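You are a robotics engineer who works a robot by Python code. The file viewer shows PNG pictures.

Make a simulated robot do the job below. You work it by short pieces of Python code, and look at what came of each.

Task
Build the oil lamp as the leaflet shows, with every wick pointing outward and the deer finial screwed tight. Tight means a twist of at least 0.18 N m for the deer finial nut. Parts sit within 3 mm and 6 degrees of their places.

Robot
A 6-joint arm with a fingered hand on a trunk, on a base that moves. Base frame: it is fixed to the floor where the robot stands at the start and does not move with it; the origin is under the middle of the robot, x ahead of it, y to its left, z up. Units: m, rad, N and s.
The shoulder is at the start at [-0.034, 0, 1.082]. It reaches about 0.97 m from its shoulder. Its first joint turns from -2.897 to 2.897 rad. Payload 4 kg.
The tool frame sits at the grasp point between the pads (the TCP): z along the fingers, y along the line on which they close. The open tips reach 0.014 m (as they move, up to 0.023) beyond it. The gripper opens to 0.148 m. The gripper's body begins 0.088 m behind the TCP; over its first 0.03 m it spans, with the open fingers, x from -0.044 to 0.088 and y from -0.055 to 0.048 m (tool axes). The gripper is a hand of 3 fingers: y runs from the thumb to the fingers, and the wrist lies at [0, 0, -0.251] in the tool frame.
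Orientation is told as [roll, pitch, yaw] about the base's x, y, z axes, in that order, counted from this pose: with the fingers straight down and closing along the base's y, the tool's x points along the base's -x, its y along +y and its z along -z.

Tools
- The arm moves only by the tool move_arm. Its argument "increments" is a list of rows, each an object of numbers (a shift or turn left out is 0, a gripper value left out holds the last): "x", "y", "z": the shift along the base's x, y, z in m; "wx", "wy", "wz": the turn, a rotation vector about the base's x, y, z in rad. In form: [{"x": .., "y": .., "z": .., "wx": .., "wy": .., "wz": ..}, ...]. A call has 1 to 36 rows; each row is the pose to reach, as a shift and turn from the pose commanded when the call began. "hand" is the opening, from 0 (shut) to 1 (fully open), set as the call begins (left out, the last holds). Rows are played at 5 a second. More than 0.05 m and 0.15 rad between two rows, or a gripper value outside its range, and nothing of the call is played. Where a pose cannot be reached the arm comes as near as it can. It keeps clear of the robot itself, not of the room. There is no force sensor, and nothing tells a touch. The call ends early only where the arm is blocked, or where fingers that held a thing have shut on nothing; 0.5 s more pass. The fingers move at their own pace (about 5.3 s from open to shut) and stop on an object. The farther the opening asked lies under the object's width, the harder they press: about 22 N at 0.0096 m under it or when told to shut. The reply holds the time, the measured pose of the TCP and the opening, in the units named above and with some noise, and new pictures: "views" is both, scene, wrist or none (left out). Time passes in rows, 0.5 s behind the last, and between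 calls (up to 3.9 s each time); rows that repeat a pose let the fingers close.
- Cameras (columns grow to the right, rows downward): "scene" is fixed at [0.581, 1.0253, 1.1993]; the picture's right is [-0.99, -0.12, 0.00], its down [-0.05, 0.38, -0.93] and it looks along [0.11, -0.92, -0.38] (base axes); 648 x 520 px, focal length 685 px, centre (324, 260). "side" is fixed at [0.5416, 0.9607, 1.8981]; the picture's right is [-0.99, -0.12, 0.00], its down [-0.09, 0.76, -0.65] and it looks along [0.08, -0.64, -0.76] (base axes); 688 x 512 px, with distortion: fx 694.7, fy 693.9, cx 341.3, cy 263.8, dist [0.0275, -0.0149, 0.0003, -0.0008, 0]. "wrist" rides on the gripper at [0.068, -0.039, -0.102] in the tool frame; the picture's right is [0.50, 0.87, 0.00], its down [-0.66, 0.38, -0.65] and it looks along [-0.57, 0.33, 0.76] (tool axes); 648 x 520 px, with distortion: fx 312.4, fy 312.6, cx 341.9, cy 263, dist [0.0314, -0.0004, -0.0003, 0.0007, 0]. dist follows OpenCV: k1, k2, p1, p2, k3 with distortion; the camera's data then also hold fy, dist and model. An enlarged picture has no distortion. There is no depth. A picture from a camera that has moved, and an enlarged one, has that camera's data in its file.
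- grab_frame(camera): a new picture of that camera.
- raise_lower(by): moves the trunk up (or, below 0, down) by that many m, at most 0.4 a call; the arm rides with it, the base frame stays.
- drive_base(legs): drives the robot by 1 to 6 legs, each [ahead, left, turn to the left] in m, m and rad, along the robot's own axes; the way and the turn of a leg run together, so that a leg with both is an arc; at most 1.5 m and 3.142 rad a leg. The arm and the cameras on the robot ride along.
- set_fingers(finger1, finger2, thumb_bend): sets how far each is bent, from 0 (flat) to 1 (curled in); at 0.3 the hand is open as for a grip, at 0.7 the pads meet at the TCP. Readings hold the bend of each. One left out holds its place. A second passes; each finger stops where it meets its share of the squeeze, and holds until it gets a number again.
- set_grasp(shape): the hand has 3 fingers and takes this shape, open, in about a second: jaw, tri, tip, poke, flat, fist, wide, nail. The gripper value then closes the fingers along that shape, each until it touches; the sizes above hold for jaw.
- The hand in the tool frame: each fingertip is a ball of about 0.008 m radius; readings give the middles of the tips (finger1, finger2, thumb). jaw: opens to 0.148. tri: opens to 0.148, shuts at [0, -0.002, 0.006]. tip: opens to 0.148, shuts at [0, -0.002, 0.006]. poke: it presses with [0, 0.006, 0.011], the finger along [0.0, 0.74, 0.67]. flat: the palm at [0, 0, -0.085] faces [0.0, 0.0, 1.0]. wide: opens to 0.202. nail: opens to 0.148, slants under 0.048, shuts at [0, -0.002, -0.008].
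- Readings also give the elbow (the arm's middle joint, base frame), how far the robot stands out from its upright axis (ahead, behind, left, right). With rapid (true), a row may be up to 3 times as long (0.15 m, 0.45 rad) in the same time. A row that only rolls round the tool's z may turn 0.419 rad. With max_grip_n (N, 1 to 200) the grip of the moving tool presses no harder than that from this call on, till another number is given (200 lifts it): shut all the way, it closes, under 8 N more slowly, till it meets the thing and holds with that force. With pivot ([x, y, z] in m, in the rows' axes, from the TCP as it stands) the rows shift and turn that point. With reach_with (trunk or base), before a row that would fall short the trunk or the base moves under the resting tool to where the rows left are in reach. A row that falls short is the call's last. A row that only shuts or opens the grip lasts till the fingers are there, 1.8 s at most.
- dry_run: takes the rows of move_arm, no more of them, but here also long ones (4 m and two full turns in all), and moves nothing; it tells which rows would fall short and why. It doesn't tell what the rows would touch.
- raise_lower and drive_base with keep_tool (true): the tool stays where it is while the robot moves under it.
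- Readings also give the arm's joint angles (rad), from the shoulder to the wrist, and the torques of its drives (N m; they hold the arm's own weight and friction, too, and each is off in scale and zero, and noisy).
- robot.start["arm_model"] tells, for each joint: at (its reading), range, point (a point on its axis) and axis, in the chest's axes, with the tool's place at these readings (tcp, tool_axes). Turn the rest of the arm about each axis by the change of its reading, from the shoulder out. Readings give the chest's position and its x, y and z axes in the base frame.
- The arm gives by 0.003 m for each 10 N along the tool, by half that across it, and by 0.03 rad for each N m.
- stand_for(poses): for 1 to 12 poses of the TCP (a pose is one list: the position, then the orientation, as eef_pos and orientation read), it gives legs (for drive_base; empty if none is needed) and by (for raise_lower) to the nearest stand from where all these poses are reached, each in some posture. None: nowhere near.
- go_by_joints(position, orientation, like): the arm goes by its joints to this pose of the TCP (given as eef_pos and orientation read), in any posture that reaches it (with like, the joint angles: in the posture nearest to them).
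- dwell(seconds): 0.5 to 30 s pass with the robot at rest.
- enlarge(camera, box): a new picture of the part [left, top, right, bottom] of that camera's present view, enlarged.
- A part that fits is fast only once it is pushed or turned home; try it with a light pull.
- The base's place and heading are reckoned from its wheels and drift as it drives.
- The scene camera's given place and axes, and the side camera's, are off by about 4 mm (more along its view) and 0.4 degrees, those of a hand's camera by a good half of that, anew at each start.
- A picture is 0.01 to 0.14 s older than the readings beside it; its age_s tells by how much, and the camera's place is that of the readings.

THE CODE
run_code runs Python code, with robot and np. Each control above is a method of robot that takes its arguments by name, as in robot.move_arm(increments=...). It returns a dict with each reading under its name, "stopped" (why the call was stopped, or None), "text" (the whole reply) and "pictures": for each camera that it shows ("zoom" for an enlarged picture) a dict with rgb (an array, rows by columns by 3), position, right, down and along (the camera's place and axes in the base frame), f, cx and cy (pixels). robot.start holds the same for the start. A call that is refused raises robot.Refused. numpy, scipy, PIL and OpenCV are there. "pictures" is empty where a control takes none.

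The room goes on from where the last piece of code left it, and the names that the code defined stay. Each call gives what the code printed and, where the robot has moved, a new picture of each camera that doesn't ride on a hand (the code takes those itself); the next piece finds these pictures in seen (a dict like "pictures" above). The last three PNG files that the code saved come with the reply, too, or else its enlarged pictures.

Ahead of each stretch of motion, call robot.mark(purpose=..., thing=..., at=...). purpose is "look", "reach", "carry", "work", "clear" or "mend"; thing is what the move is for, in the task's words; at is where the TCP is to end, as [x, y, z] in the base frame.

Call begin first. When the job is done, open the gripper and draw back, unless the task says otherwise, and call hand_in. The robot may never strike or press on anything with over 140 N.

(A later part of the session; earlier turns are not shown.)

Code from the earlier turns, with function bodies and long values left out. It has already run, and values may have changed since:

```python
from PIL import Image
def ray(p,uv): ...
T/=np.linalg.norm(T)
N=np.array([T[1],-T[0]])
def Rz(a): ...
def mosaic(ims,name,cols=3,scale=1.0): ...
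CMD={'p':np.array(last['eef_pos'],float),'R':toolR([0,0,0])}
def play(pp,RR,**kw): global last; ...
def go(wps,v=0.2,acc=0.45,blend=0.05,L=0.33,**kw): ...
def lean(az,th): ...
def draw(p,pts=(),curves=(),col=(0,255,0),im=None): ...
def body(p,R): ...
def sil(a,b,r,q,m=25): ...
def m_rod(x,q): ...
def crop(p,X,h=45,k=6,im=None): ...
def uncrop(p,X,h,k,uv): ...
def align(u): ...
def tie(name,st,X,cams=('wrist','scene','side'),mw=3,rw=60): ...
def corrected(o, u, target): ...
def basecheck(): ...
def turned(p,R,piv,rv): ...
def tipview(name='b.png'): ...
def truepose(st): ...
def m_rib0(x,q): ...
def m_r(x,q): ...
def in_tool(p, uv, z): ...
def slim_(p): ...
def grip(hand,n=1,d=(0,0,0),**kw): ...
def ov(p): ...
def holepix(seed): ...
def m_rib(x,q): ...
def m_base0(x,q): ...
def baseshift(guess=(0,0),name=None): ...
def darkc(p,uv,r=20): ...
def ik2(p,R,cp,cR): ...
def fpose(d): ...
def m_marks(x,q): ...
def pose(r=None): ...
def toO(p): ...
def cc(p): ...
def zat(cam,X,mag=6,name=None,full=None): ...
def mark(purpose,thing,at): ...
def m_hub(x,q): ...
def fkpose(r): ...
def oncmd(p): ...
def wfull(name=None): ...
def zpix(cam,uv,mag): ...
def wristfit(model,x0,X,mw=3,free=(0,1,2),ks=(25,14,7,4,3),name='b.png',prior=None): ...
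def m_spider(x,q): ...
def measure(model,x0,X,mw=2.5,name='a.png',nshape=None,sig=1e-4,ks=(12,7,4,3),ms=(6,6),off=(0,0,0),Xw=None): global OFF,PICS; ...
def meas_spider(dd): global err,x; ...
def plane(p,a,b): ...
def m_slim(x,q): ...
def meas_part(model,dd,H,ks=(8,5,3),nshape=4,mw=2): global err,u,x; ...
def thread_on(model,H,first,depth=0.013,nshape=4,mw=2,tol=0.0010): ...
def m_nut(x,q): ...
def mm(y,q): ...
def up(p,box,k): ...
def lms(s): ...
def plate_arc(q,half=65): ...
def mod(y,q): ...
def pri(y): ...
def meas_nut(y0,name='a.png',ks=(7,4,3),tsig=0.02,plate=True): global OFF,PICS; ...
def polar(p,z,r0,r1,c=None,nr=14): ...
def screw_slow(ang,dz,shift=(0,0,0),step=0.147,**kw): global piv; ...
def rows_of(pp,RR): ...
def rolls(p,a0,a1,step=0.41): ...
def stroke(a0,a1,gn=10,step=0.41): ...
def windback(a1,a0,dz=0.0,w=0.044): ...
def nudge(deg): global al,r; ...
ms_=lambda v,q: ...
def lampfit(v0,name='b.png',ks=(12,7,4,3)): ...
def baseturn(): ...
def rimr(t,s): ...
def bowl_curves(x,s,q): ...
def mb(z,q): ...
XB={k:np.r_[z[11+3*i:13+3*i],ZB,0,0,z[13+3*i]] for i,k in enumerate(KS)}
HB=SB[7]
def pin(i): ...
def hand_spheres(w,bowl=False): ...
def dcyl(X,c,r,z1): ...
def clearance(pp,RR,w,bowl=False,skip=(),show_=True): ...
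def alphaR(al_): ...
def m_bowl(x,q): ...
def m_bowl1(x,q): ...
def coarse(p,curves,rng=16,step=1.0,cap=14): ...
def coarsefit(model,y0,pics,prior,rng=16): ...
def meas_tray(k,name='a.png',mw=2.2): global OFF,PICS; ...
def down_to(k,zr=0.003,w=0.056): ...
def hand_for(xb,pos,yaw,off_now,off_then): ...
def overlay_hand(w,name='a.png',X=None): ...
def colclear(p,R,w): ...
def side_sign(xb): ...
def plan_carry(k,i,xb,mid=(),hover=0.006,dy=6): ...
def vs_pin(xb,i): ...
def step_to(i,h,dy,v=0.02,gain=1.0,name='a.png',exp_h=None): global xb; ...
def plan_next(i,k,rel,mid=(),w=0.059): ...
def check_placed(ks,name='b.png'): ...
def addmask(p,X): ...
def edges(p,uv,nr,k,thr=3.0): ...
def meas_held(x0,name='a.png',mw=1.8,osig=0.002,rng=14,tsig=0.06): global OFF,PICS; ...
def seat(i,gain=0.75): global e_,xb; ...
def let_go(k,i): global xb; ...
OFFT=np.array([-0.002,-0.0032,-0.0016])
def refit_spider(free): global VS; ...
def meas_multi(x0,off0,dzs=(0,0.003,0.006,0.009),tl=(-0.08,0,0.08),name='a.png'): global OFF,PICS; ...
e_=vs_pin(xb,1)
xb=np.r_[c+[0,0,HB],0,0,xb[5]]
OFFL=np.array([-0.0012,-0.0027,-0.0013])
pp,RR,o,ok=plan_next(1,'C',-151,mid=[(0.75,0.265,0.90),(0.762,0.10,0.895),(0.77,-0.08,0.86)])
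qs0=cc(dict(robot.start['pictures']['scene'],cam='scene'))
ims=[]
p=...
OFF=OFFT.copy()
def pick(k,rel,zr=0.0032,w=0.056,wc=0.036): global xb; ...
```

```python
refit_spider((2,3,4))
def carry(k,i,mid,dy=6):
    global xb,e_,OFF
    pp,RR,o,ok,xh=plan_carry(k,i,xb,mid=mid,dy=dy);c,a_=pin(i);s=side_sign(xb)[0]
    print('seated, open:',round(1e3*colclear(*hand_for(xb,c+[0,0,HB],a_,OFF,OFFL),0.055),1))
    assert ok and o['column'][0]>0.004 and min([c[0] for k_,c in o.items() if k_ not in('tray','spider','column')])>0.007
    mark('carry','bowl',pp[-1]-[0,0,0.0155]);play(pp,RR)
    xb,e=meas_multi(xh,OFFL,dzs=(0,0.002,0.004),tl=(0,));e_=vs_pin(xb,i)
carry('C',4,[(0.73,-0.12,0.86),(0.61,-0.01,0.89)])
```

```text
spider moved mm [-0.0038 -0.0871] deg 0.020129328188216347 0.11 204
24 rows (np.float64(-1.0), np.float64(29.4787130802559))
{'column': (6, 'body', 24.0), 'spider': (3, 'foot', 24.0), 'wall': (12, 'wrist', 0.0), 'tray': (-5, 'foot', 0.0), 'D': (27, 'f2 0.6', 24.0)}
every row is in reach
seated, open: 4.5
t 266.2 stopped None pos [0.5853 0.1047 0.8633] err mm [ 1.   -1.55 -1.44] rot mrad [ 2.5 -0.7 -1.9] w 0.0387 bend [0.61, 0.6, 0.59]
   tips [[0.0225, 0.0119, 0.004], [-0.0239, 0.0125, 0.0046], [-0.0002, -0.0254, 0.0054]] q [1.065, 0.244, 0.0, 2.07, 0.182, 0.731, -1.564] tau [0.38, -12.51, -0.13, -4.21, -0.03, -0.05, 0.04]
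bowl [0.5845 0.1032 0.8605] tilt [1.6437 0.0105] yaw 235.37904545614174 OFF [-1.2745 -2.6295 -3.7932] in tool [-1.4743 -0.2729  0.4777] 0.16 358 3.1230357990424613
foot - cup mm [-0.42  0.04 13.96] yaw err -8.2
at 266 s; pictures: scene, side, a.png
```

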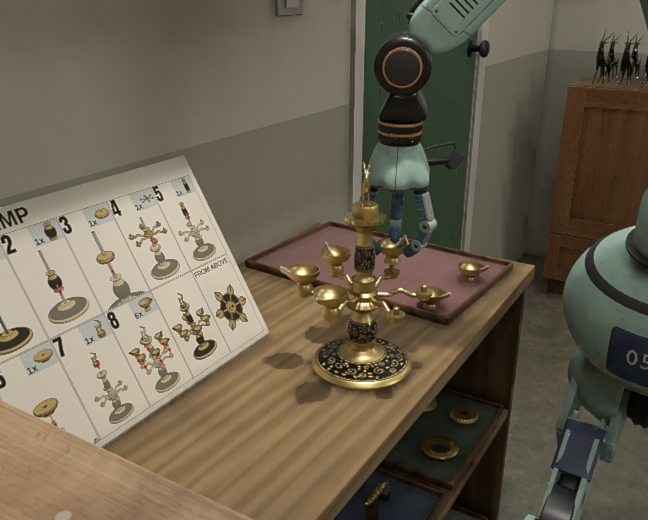

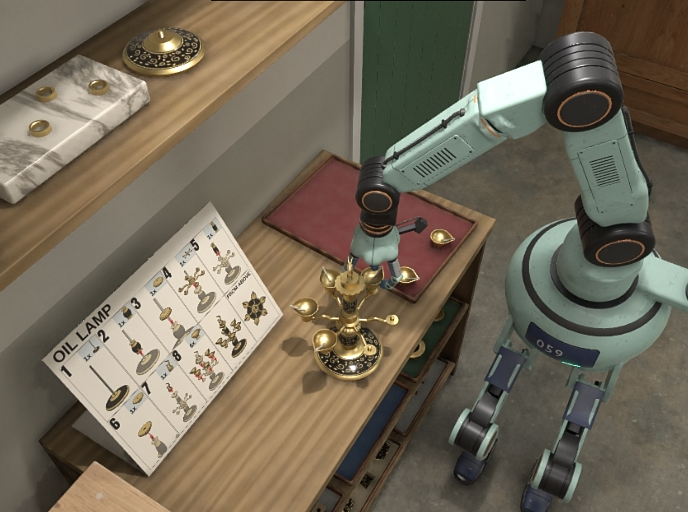

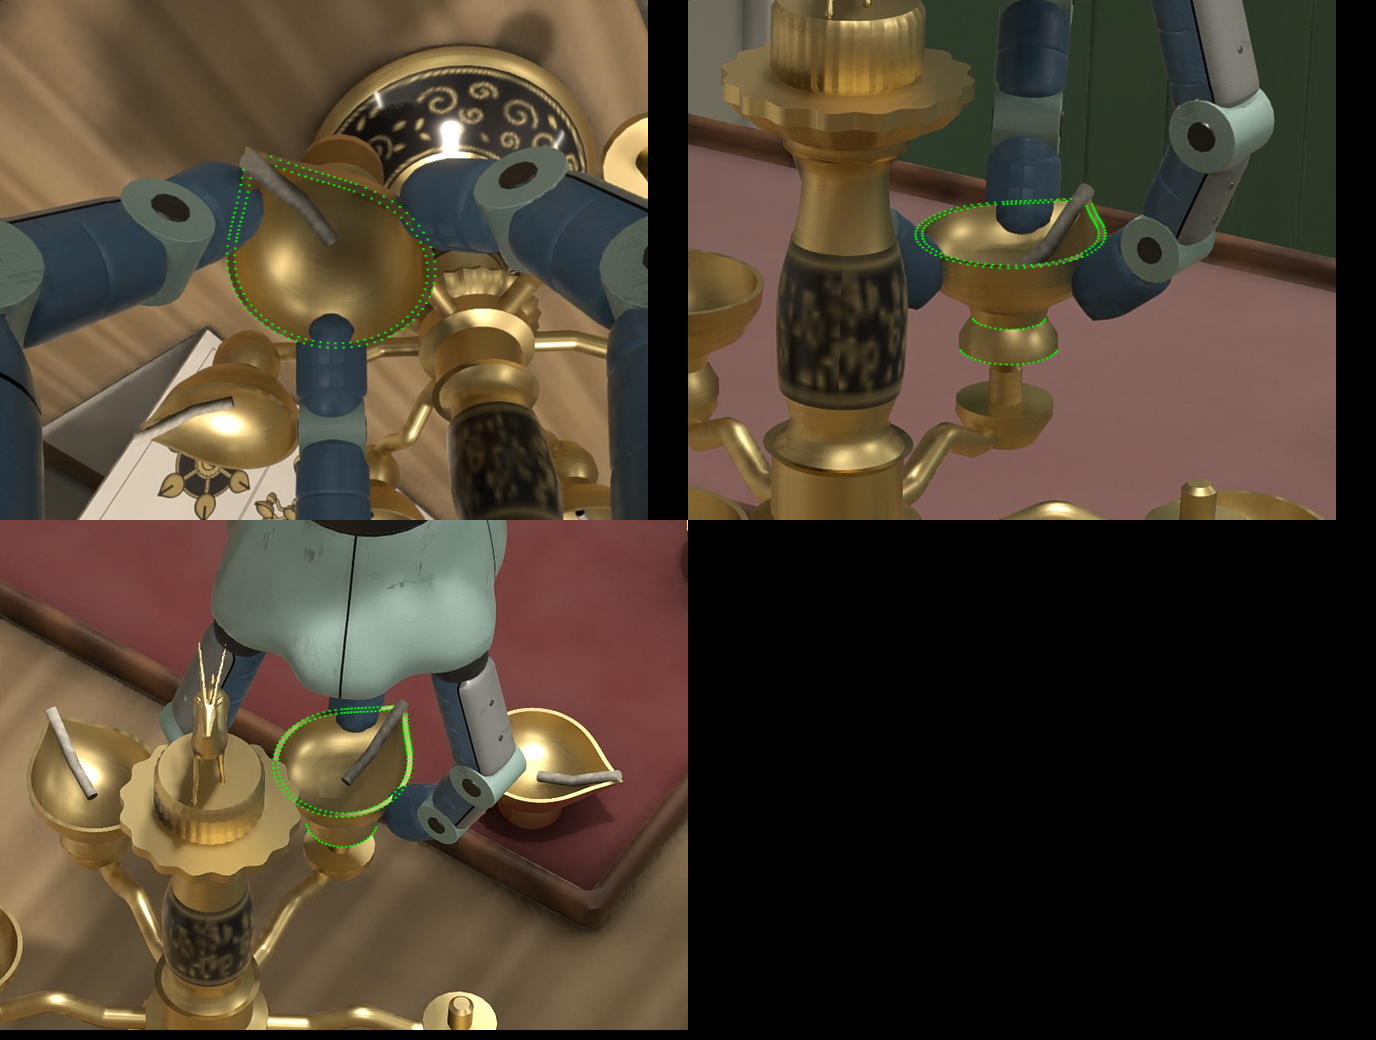

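```python
if seat(4): let_go('C',4)
```

```text
t 267.3 stopped None pos [0.5823 0.1051 0.8569] err mm [-1.46 -0.92 -1.35] rot mrad [-0.5 -1.9  1.8] w 0.0387 bend [0.61, 0.6, 0.59]
   tips [[0.0225, 0.0119, 0.004], [-0.0239, 0.0125, 0.0046], [-0.0002, -0.0254, 0.0054]] q [1.058, 0.234, 0.0, 2.108, 0.187, 0.667, -1.648] tau [1.04, -11.8, -0.1, -4.14, 0.01, -0.01, 0.0]
bowl [0.5836 0.1037 0.8555] tilt [-0.3842  0.8577] yaw 239.5127290824209 OFF [-1.6327 -2.1697 -2.5162] in tool [-1.4778 -0.2446  0.3337] 0.18 385
foot - cup mm [-0.27  0.08  8.92] yaw err -4.0
NOT ON PIN
at 267 s; pictures: scene, side, a.png
```

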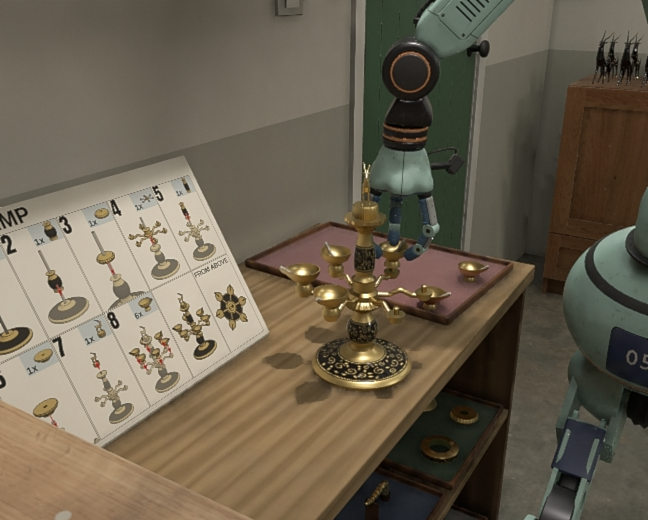

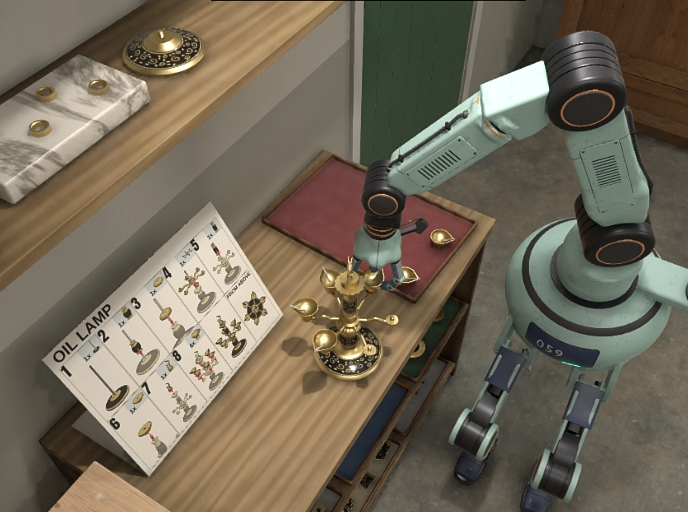

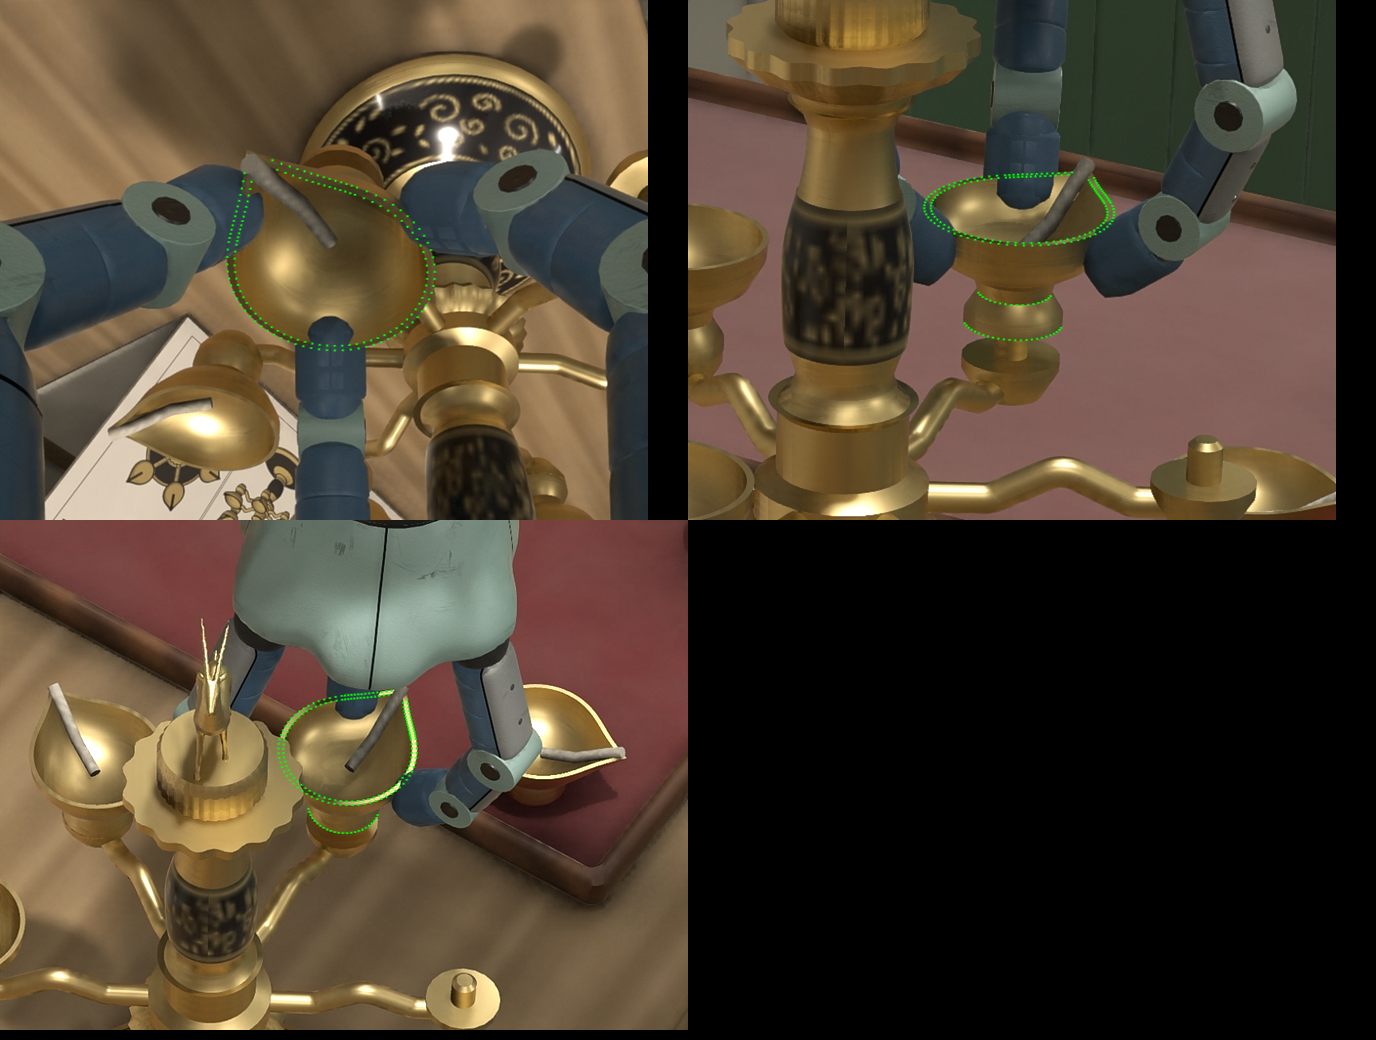

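```python
e_=step_to(4,-0.0003,-0.3,v=0.015,gain=0.5)
if abs(e_[2])<0.0007 and abs((np.degrees(xb[5]-pin(4)[1])+180)%360-180)<2: let_go('C',4)
```

```text
t 268.6 stopped None pos [0.5843 0.1047 0.8476] err mm [ 0.23 -0.72 -1.44] rot mrad [-0.9 -0.  -4. ] w 0.0371 bend [0.62, 0.63, 0.6]
   tips [[0.0213, 0.0101, 0.0037], [-0.0198, 0.0105, 0.0051], [0.0001, -0.0245, 0.0047]] q [1.066, 0.257, 0.0, 2.105, 0.218, 0.658, -1.754] tau [0.64, -12.49, -0.04, -4.23, -0.06, -0.03, 0.09]
bowl [0.5839 0.0928 0.8422] tilt [-1.5289  2.4443] yaw 239.55064064039374 OFF [ -2.9953 -13.7764 -11.7161] in tool [-3.19    0.572  -4.7424] 0.36 266
foot - cup mm [  0.65 -11.62  -4.36] yaw err -4.0
at 269 s; pictures: scene, side, a.png
```

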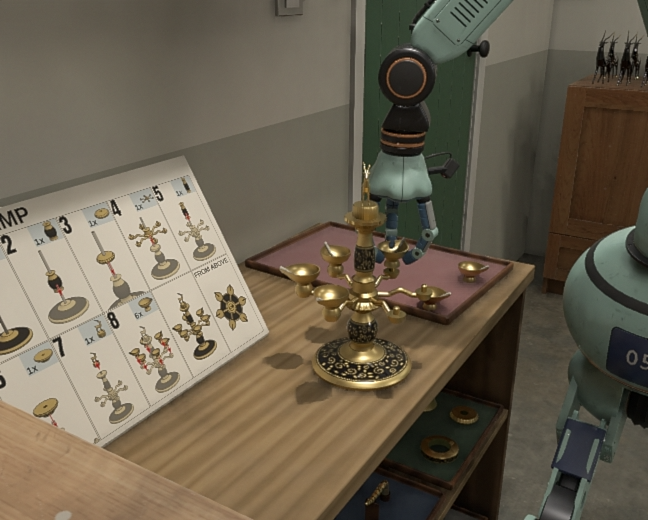

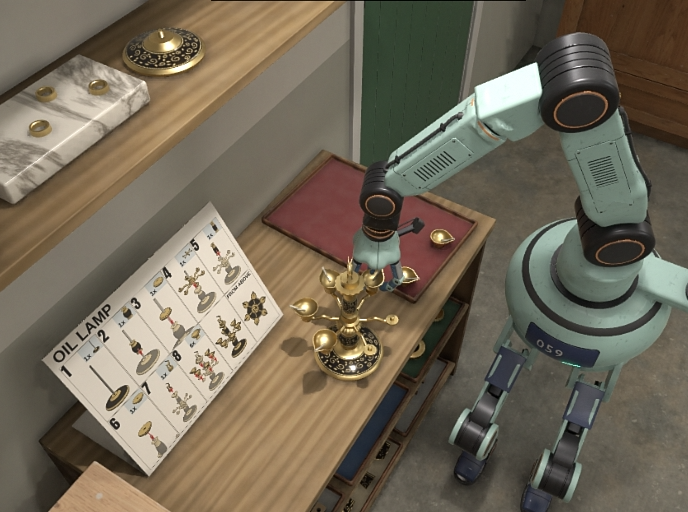

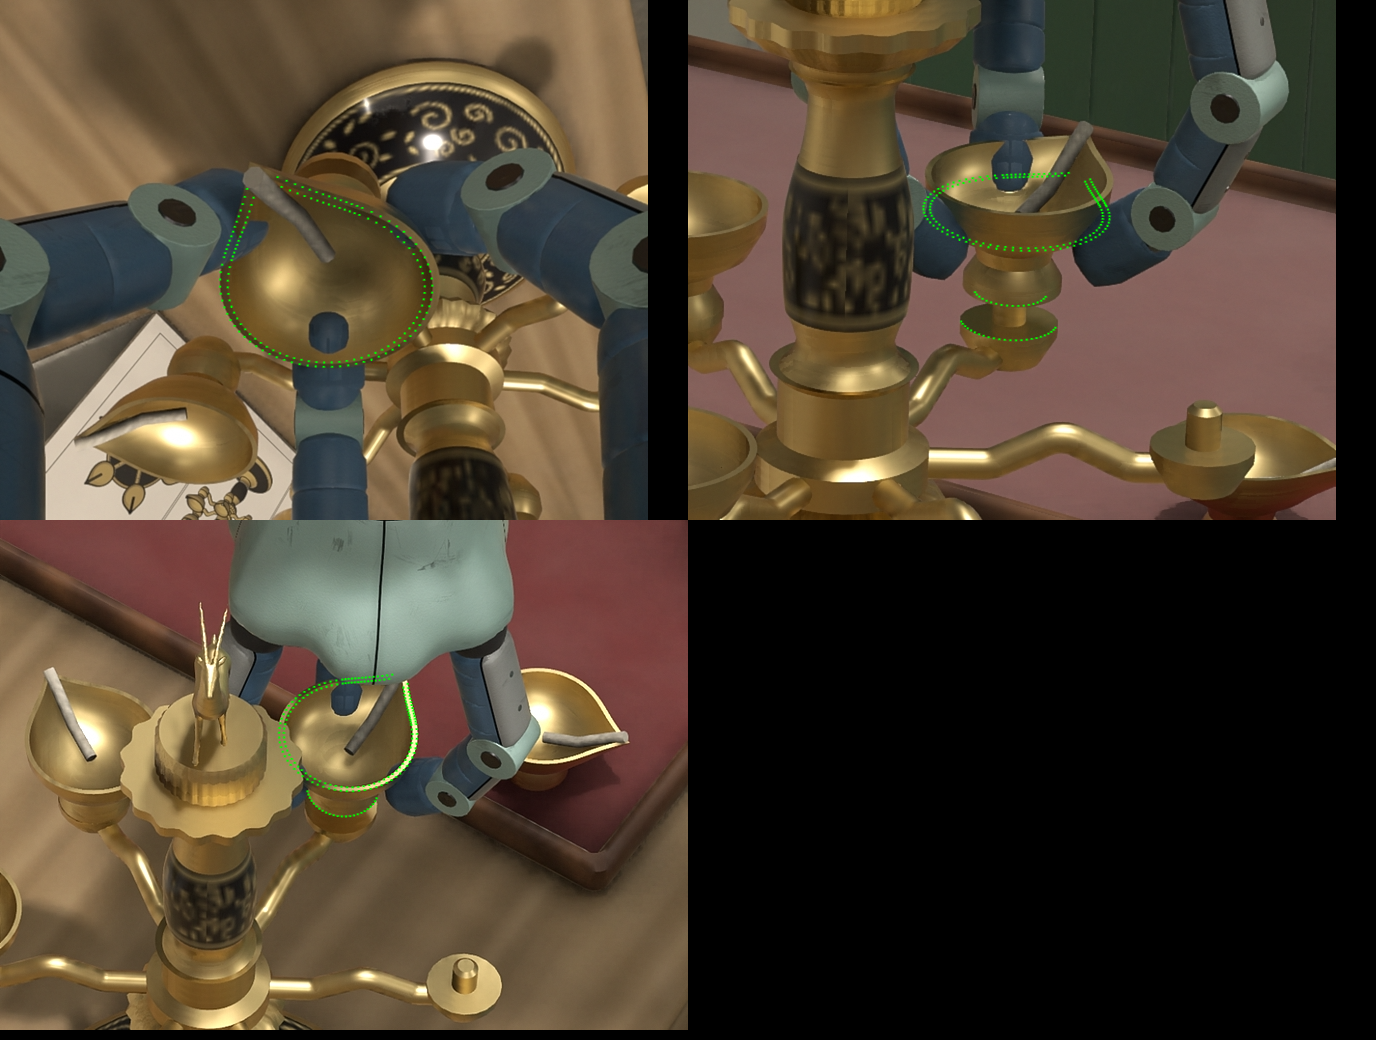

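```python
refit_spider((2,3));c,a_=pin(4)
xb,e=meas_multi(np.r_[c+[0,0,HB],0,0,a_-0.04],[-0.0013,-0.0024,-0.0026],dzs=(0.007,0.009,0.011),tl=(-0.05,0.05));e_=vs_pin(xb,4)
```

```text
spider moved mm [ 0.0319 -0.0647] deg 0.32694923216933985 0.13 145
bowl [0.5836 0.1034 0.8554] tilt [-0.8855  2.954 ] yaw 240.30087295147266 OFF [-0.3009 -2.2303 -1.7901] in tool [-0.2374 -0.0886 -8.1717] 0.17 403 3.827129254776151
foot - cup mm [-0.42 -0.97  8.91] yaw err -3.6
at 269 s; pictures: a.png
```

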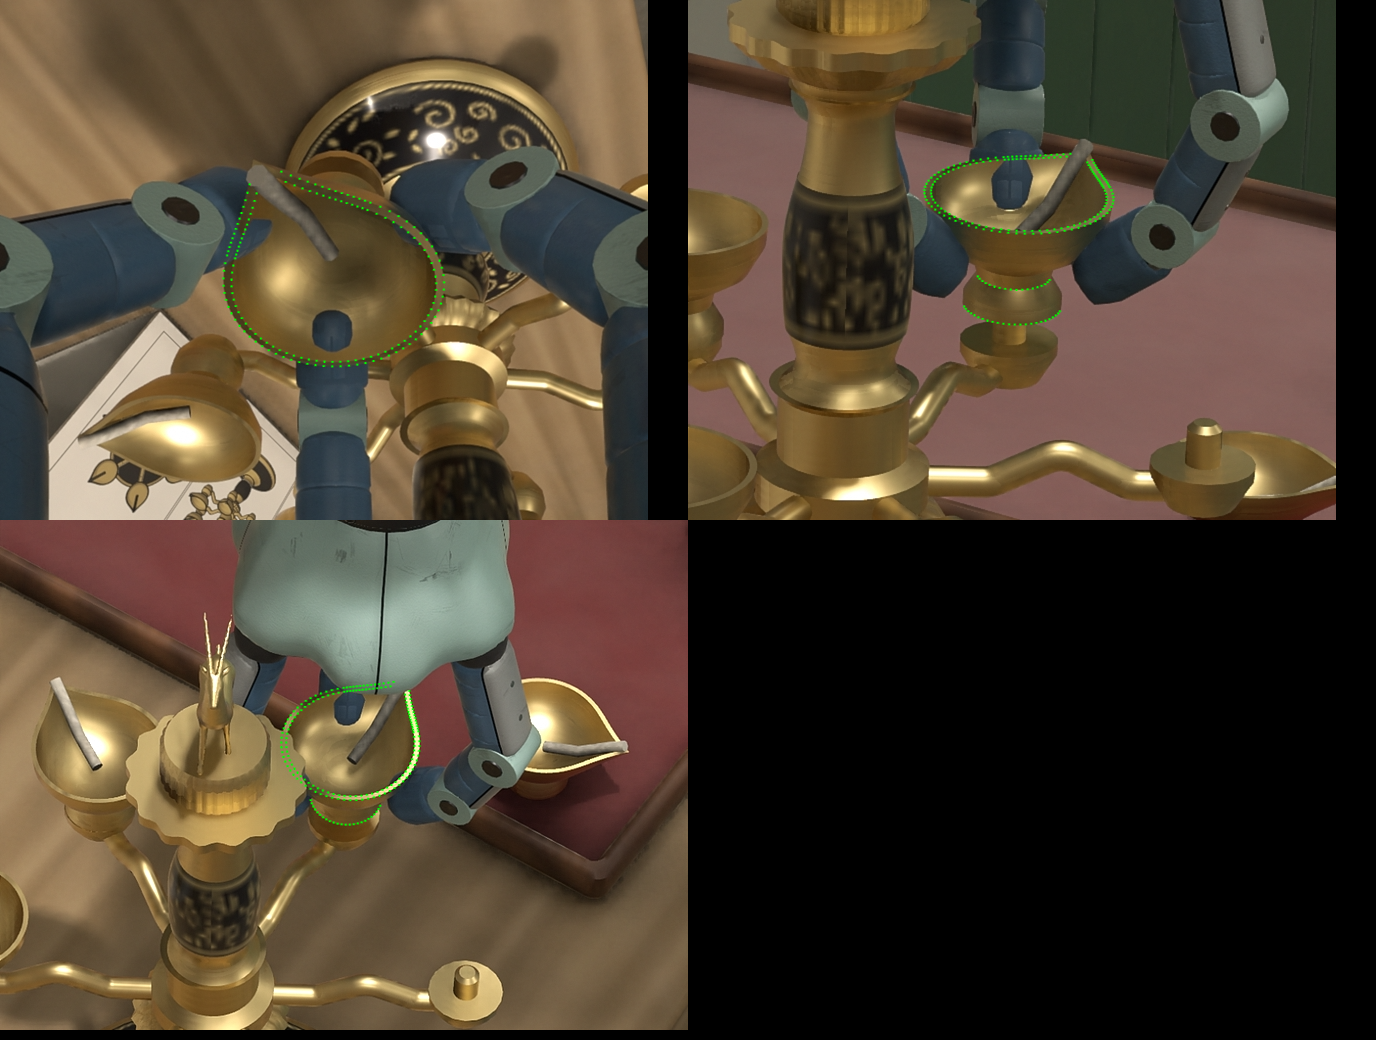

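```python
s=side_sign(xb)[0]
W_=[hand_for(xb,c+[0,0,h+HB],a_+np.radians(dy)*s,OFF,np.array([-0.0007,-0.0023,-0.002])) for h,dy in((0.009,2.5),(0.005,1.5))]
print([round(1e3*colclear(p_,R_,0.03),1) for p_,R_ in W_]);assert min(colclear(p_,R_,0.03) for p_,R_ in W_)>0.003
go(W_,v=0.012,L=0.1,blend=0.0005)
xb,e=meas_multi(np.r_[c+[0,0,0.005+HB],0,0,a_+np.radians(1.5)*s],OFF,dzs=(0,0.002,0.004),tl=(0,));e_=vs_pin(xb,4)
if e_[2]<0.0065:
    e_=step_to(4,-0.0003,-0.3,v=0.012,gain=0.5)
    if abs(e_[2])<0.0007 and abs((np.degrees(xb[5]-pin(4)[1])+180)%360-180)<2: let_go('C',4)
```

```text
[np.float64(8.8), np.float64(9.0)]
t 270.1 stopped None pos [0.5848 0.1045 0.8423] err mm [-0.4  -0.98 -3.09] rot mrad [-1.  -0.1 -0.1] w 0.0339 bend [0.62, 0.62, 0.61]
   tips [[0.0214, 0.0119, 0.0042], [-0.0205, 0.0112, 0.0048], [-0.0004, -0.0238, 0.0061]] q [1.1, 0.276, 0.0, 2.101, 0.314, 0.67, -1.901] tau [0.45, -12.83, -0.29, -3.91, 0.0, 0.04, 0.06]
bowl [0.584  0.1033 0.8493] tilt [ 0.6092 -0.1582] yaw 241.20312081164633 OFF [-1.8154 -2.523  -3.177 ] in tool [-0.8905  0.4336 -7.0614] 0.21 360 3.3405118893245493
foot - cup mm [-0.83  0.5   2.74] yaw err -2.7
t 271.1 stopped None pos [0.5852 0.1027 0.8409] err mm [-0.18 -2.56 -1.44] rot mrad [ 3.5 -0.2 -2.7] w 0.0363 bend [0.61, 0.61, 0.6]
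   tips [[0.0213, 0.013, 0.005], [-0.022, 0.012, 0.0056], [-0.0001, -0.0263, 0.0064]] q [1.103, 0.276, 0.0, 2.11, 0.325, 0.654, -1.962] tau [0.39, -12.5, -0.03, -4.04, -0.1, 0.01, 0.08]
bowl [0.5841 0.1025 0.8464] tilt [0.0929 0.0992] yaw 242.64453767085314 OFF [-1.7442 -3.5808 -2.1308] in tool [-0.8586  0.8625 -6.1792] 0.13 390
foot - cup mm [-0.48 -0.43 -0.13] yaw err -1.2
t 271.9 stopped None pos [0.5851 0.1026 0.8408] err mm [-0.28 -2.66 -1.54] rot mrad [ 3.5 -0.2 -2.7] w 0.0555 bend [0.56, 0.55, 0.55]
   tips [[0.0298, 0.0167, 0.0052], [-0.0313, 0.0183, 0.0068], [-0.0003, -0.0353, 0.0057]] q [1.103, 0.276, 0.0, 2.11, 0.325, 0.654, -1.962] tau [0.49, -11.74, -0.58, -3.76, 0.03, 0.05, 0.07]
bowl [0.584  0.1026 0.8465] tilt [0.0466 0.0527] yaw 242.81136591827254 OFF [-1.9454 -3.6158 -2.0363] in tool [-1.0345  0.8897 -6.1813] 0.11 522
foot - cup mm [-0.49 -0.38 -0.03] yaw err -1.0
at 272 s; pictures: scene, side, a.png
```

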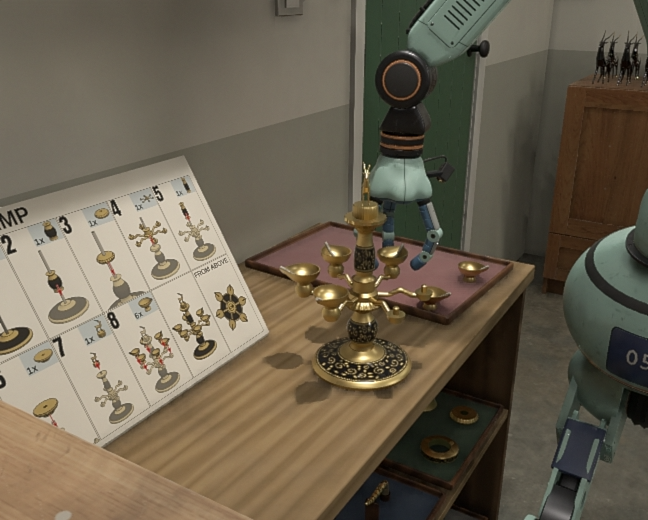

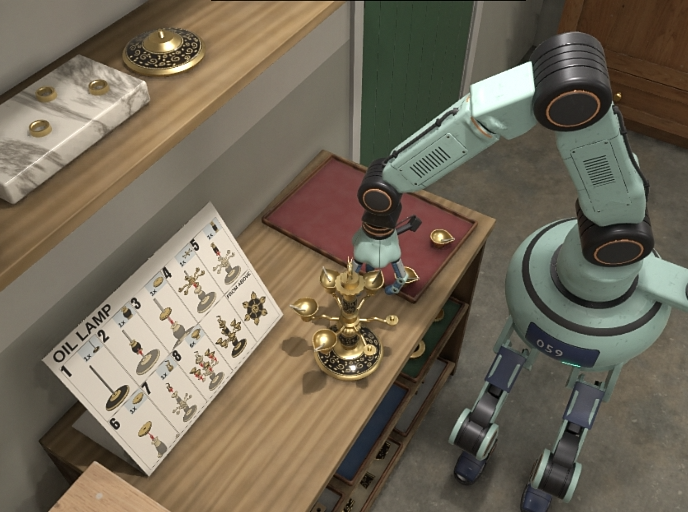

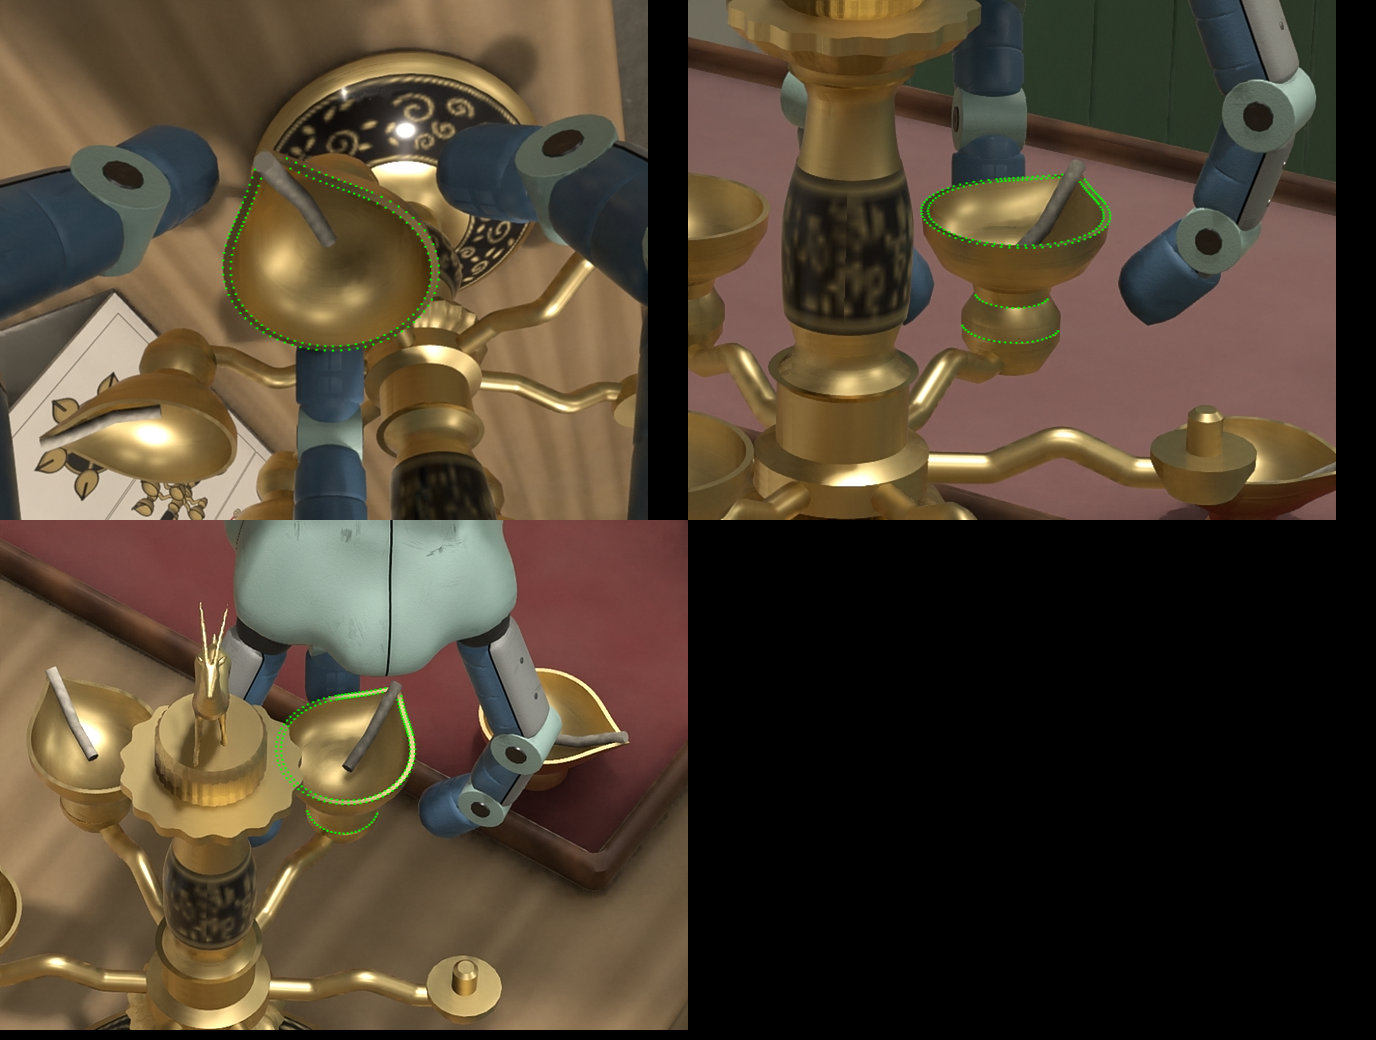

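```python
OFFL=np.array([-0.0015,-0.003,-0.0021]);OFFT=np.array([-0.0018,-0.003,-0.002])
pp,RR,o,ok=plan_next(4,'B',-89,mid=[(0.528,0.0,0.878)])
assert ok and min(c[0] for k,c in o.items() if k!='spider')>0.0025
mark('reach','bowl',pp[-1]-[0,0,0.027]);r=play(pp,RR,hand=0.059/0.148);OFF=OFFT.copy()
meas_tray('B');refit_spider((2,3));check_placed([('D',5),('F',0),('E',1),('C',4)],None)
```

```text
14 rows
{'column': (3, 'f2 2.2', 3.5), 'spider': (-3, 'f1 0.0', 0.0), 'tray': (37, 'f1 0.0', 14.0), 'B': (16, 'f1 0.0', 14.0), 'C': (6, 'f2 0.0', 0.0), 'D': (20, 'f2 0.8', 0.25)}
every row is in reach
t 275.1 stopped None pos [ 0.5212 -0.0099  0.7663] err mm [ 0.27 -0.31 -1.34] rot mrad [-0.7  1.2  4.5] w 0.0598 bend [0.54, 0.54, 0.54]
   tips [[0.0329, 0.0172, 0.0062], [-0.0335, 0.0185, 0.0059], [-0.0001, -0.0381, 0.0064]] q [1.349, 0.412, 0.0, 2.307, 0.475, 0.424, -1.944] tau [0.81, -12.66, 0.07, -2.43, -0.02, -0.03, -0.02]
B [ 0.5191 -0.0126  0.7356  0.      0.      2.87  ] 164.44154231309852 OFF [-1.5447 -1.8172 -2.0413] in tool [-0.0051 -1.243  29.9587] 0.13 470
spider moved mm [-0.0008  0.0792] deg -0.41412841712397047 0.11 143
D tilt [ 0.1 -0. ] 0.16 foot - cup mm [-0.43 -0.39  0.02] yaw err 1.6
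F tilt [ 0.  -0.1] 0.16 foot - cup mm [-0.19 -0.29  0.07] yaw err 0.8
E tilt [-0. -0.] 0.13 foot - cup mm [0.38 0.14 0.17] yaw err 0.1
C tilt [0. 0.] 0.11 foot - cup mm [ 0.06 -0.68  0.  ] yaw err -0.9
at 275 s; pictures: scene, side, a.png
```

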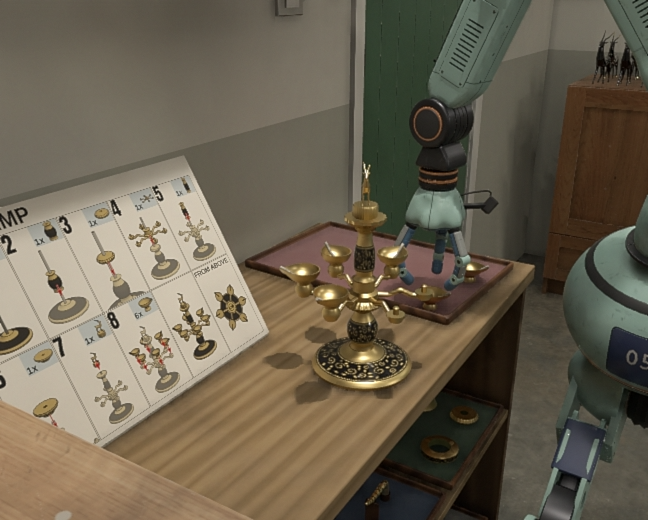

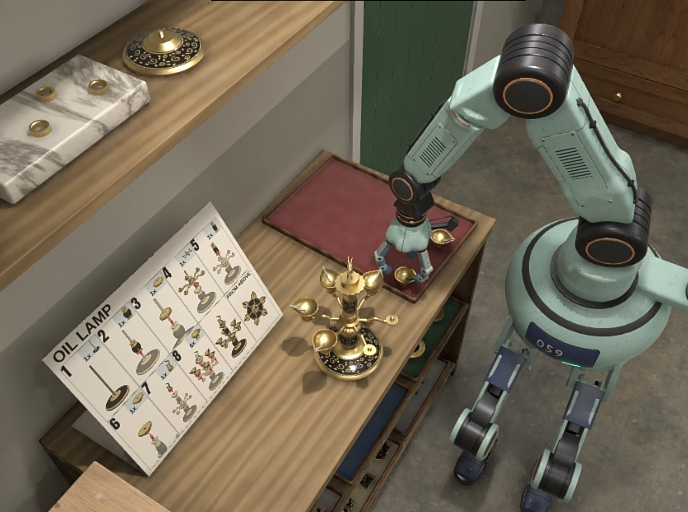

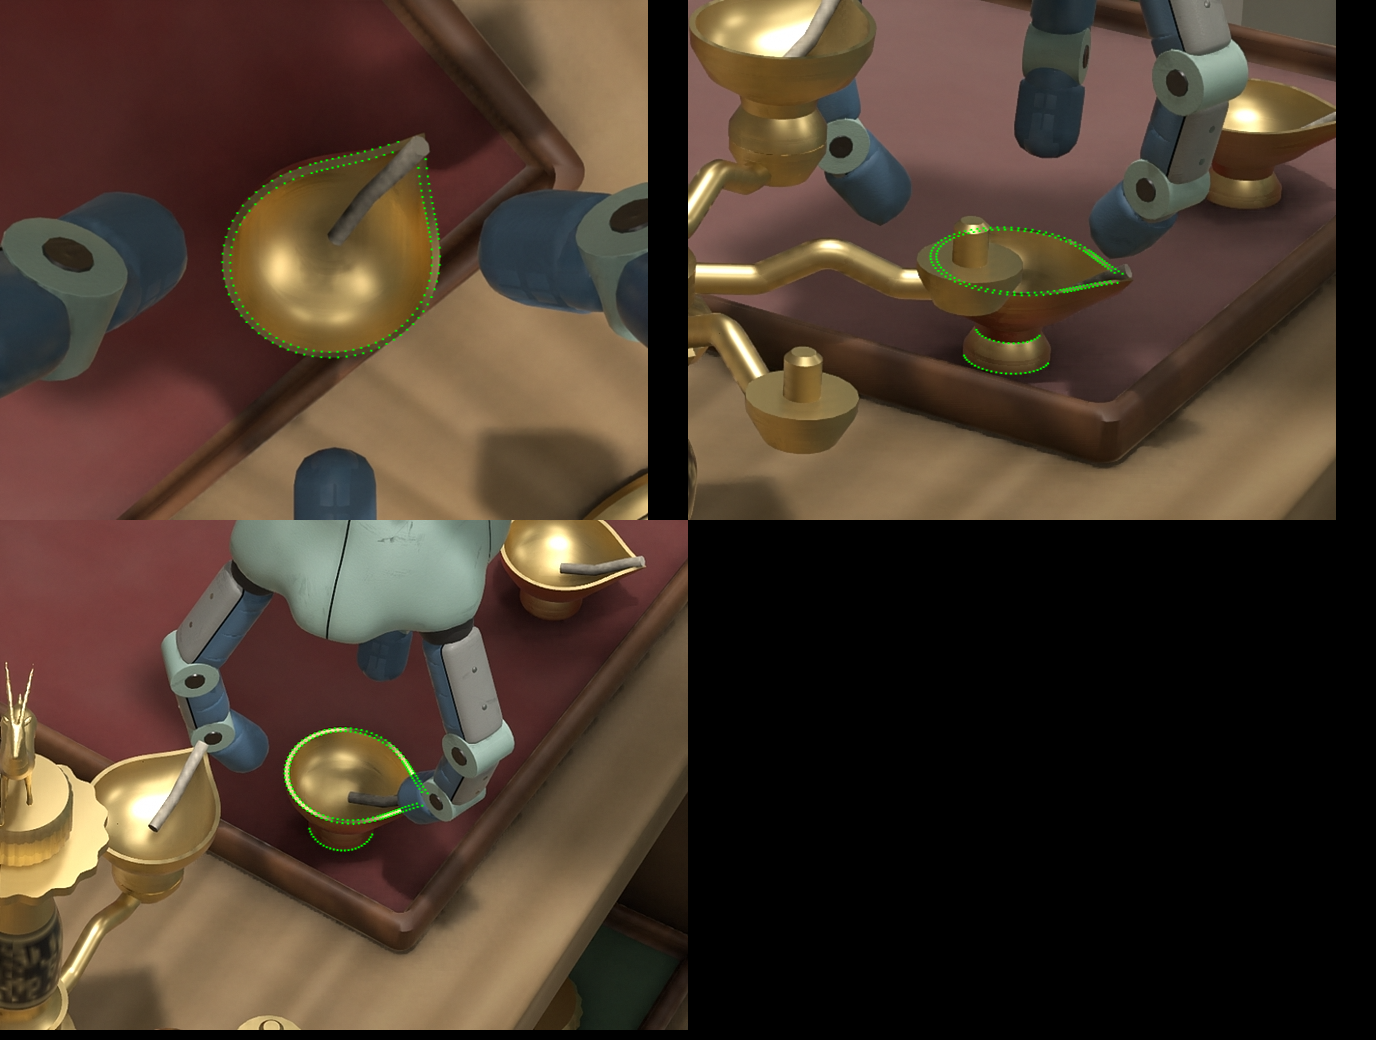

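```python
OFFT=np.array([-0.0016,-0.0022,-0.002])
pick('B',-90,zr=0.0034,wc=0.0)
```

```text
t 276.3 stopped None pos [ 0.5185 -0.0123  0.7391] err mm [-0.97 -1.96 -1.97] rot mrad [-3.   4.  -0.9] w 0.0568 bend [0.55, 0.55, 0.54]
   tips [[0.0316, 0.0179, 0.0059], [-0.0303, 0.0172, 0.0058], [-0.0003, -0.0358, 0.0057]] q [1.34, 0.485, 0.0, 2.311, 0.567, 0.356, -2.011] tau [1.53, -12.75, -0.14, -1.6, 0.04, 0.02, -0.02]
B [ 0.5191 -0.0126  0.7356  0.      0.      2.8732] 164.6196744827193 OFF [-1.6212 -2.6057 -2.4758] in tool [-1.0561  0.7008  2.9489] 0.13 478
off wanted mm [ 0.1233  0.6508 -0.4511]
t 277.7 stopped None pos [ 0.5185 -0.0124  0.7391] err mm [-0.97 -2.06 -1.97] rot mrad [-3.   4.  -0.9] w 0.0372 bend [0.61, 0.6, 0.6]
   tips [[0.0218, 0.0124, 0.0045], [-0.0223, 0.013, 0.0055], [-0.0004, -0.0244, 0.0056]] q [1.34, 0.485, 0.0, 2.311, 0.569, 0.354, -2.012] tau [1.2, -12.66, 0.27, -1.97, -0.13, 0.0, 0.08]
bowl [ 0.5194 -0.0129  0.7378] tilt [0.3578 3.2231] yaw 167.95452845639895 OFF [-1.842  -2.6337 -2.6122] in tool [-1.7337  0.5477  0.627 ] 0.13 331
at 278 s; pictures: scene, side, a.png
```

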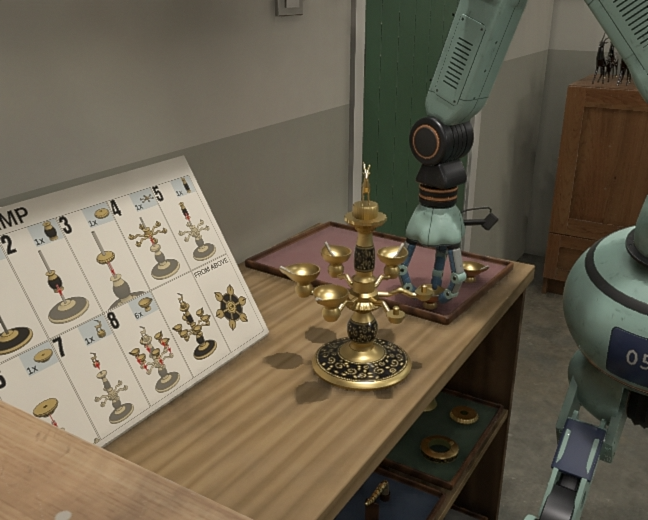

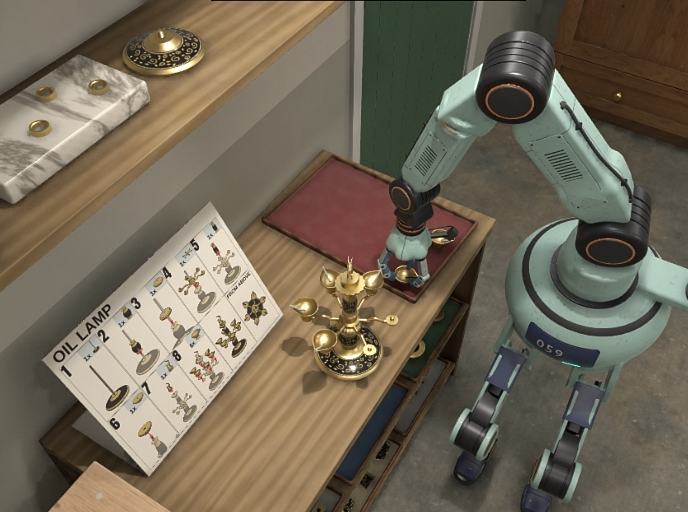

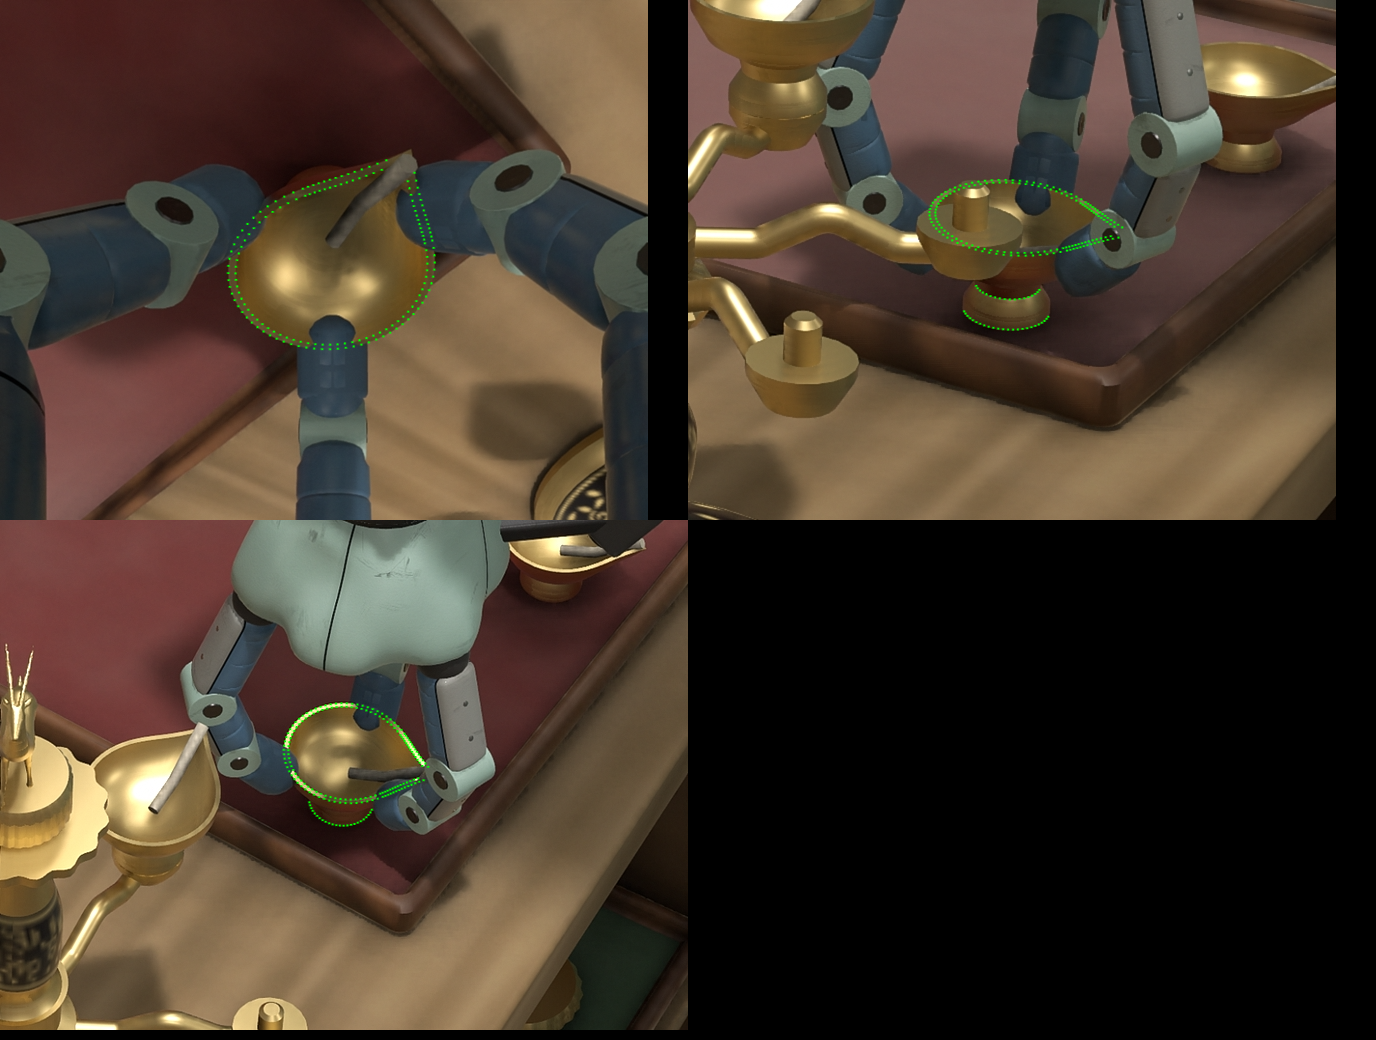

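```python
carry('B',2,[(0.495,0.06,0.875),(0.49,0.21,0.895)],dy=7)
```

```text
17 rows (np.float64(1.0), np.float64(26.487741637526977))
{'column': (8, 'f2 2.2', 17.0), 'spider': (2, 'foot', 17.0), 'tray': (-7, 'foot', 0.0), 'C': (32, 'f2 1.0', 6.5), 'E': (29, 'f2 0.6', 17.0)}
every row is in reach
seated, open: 5.6
t 281.6 stopped None pos [0.5745 0.2487 0.8649] err mm [-0.93 -0.17  0.13] rot mrad [-1.8  2.2  2.5] w 0.0375 bend [0.61, 0.6, 0.6]
   tips [[0.0208, 0.0132, 0.0055], [-0.0236, 0.0132, 0.0043], [-0.0004, -0.0244, 0.0056]] q [0.775, 0.239, 0.0, 1.998, 0.239, 0.73, -0.421] tau [0.33, -13.32, -0.08, -4.63, -0.08, -0.02, 0.09]
bowl [0.5761 0.2458 0.8633] tilt [-0.7533  0.0454] yaw 129.55469355279445 OFF [-1.297  -2.0361 -1.1623] in tool [-2.0353  0.884   0.3402] 0.15 265 2.3822148907337093
foot - cup mm [ 1.02  0.89 16.74] yaw err 6.1
at 282 s; pictures: scene, side, a.png
```

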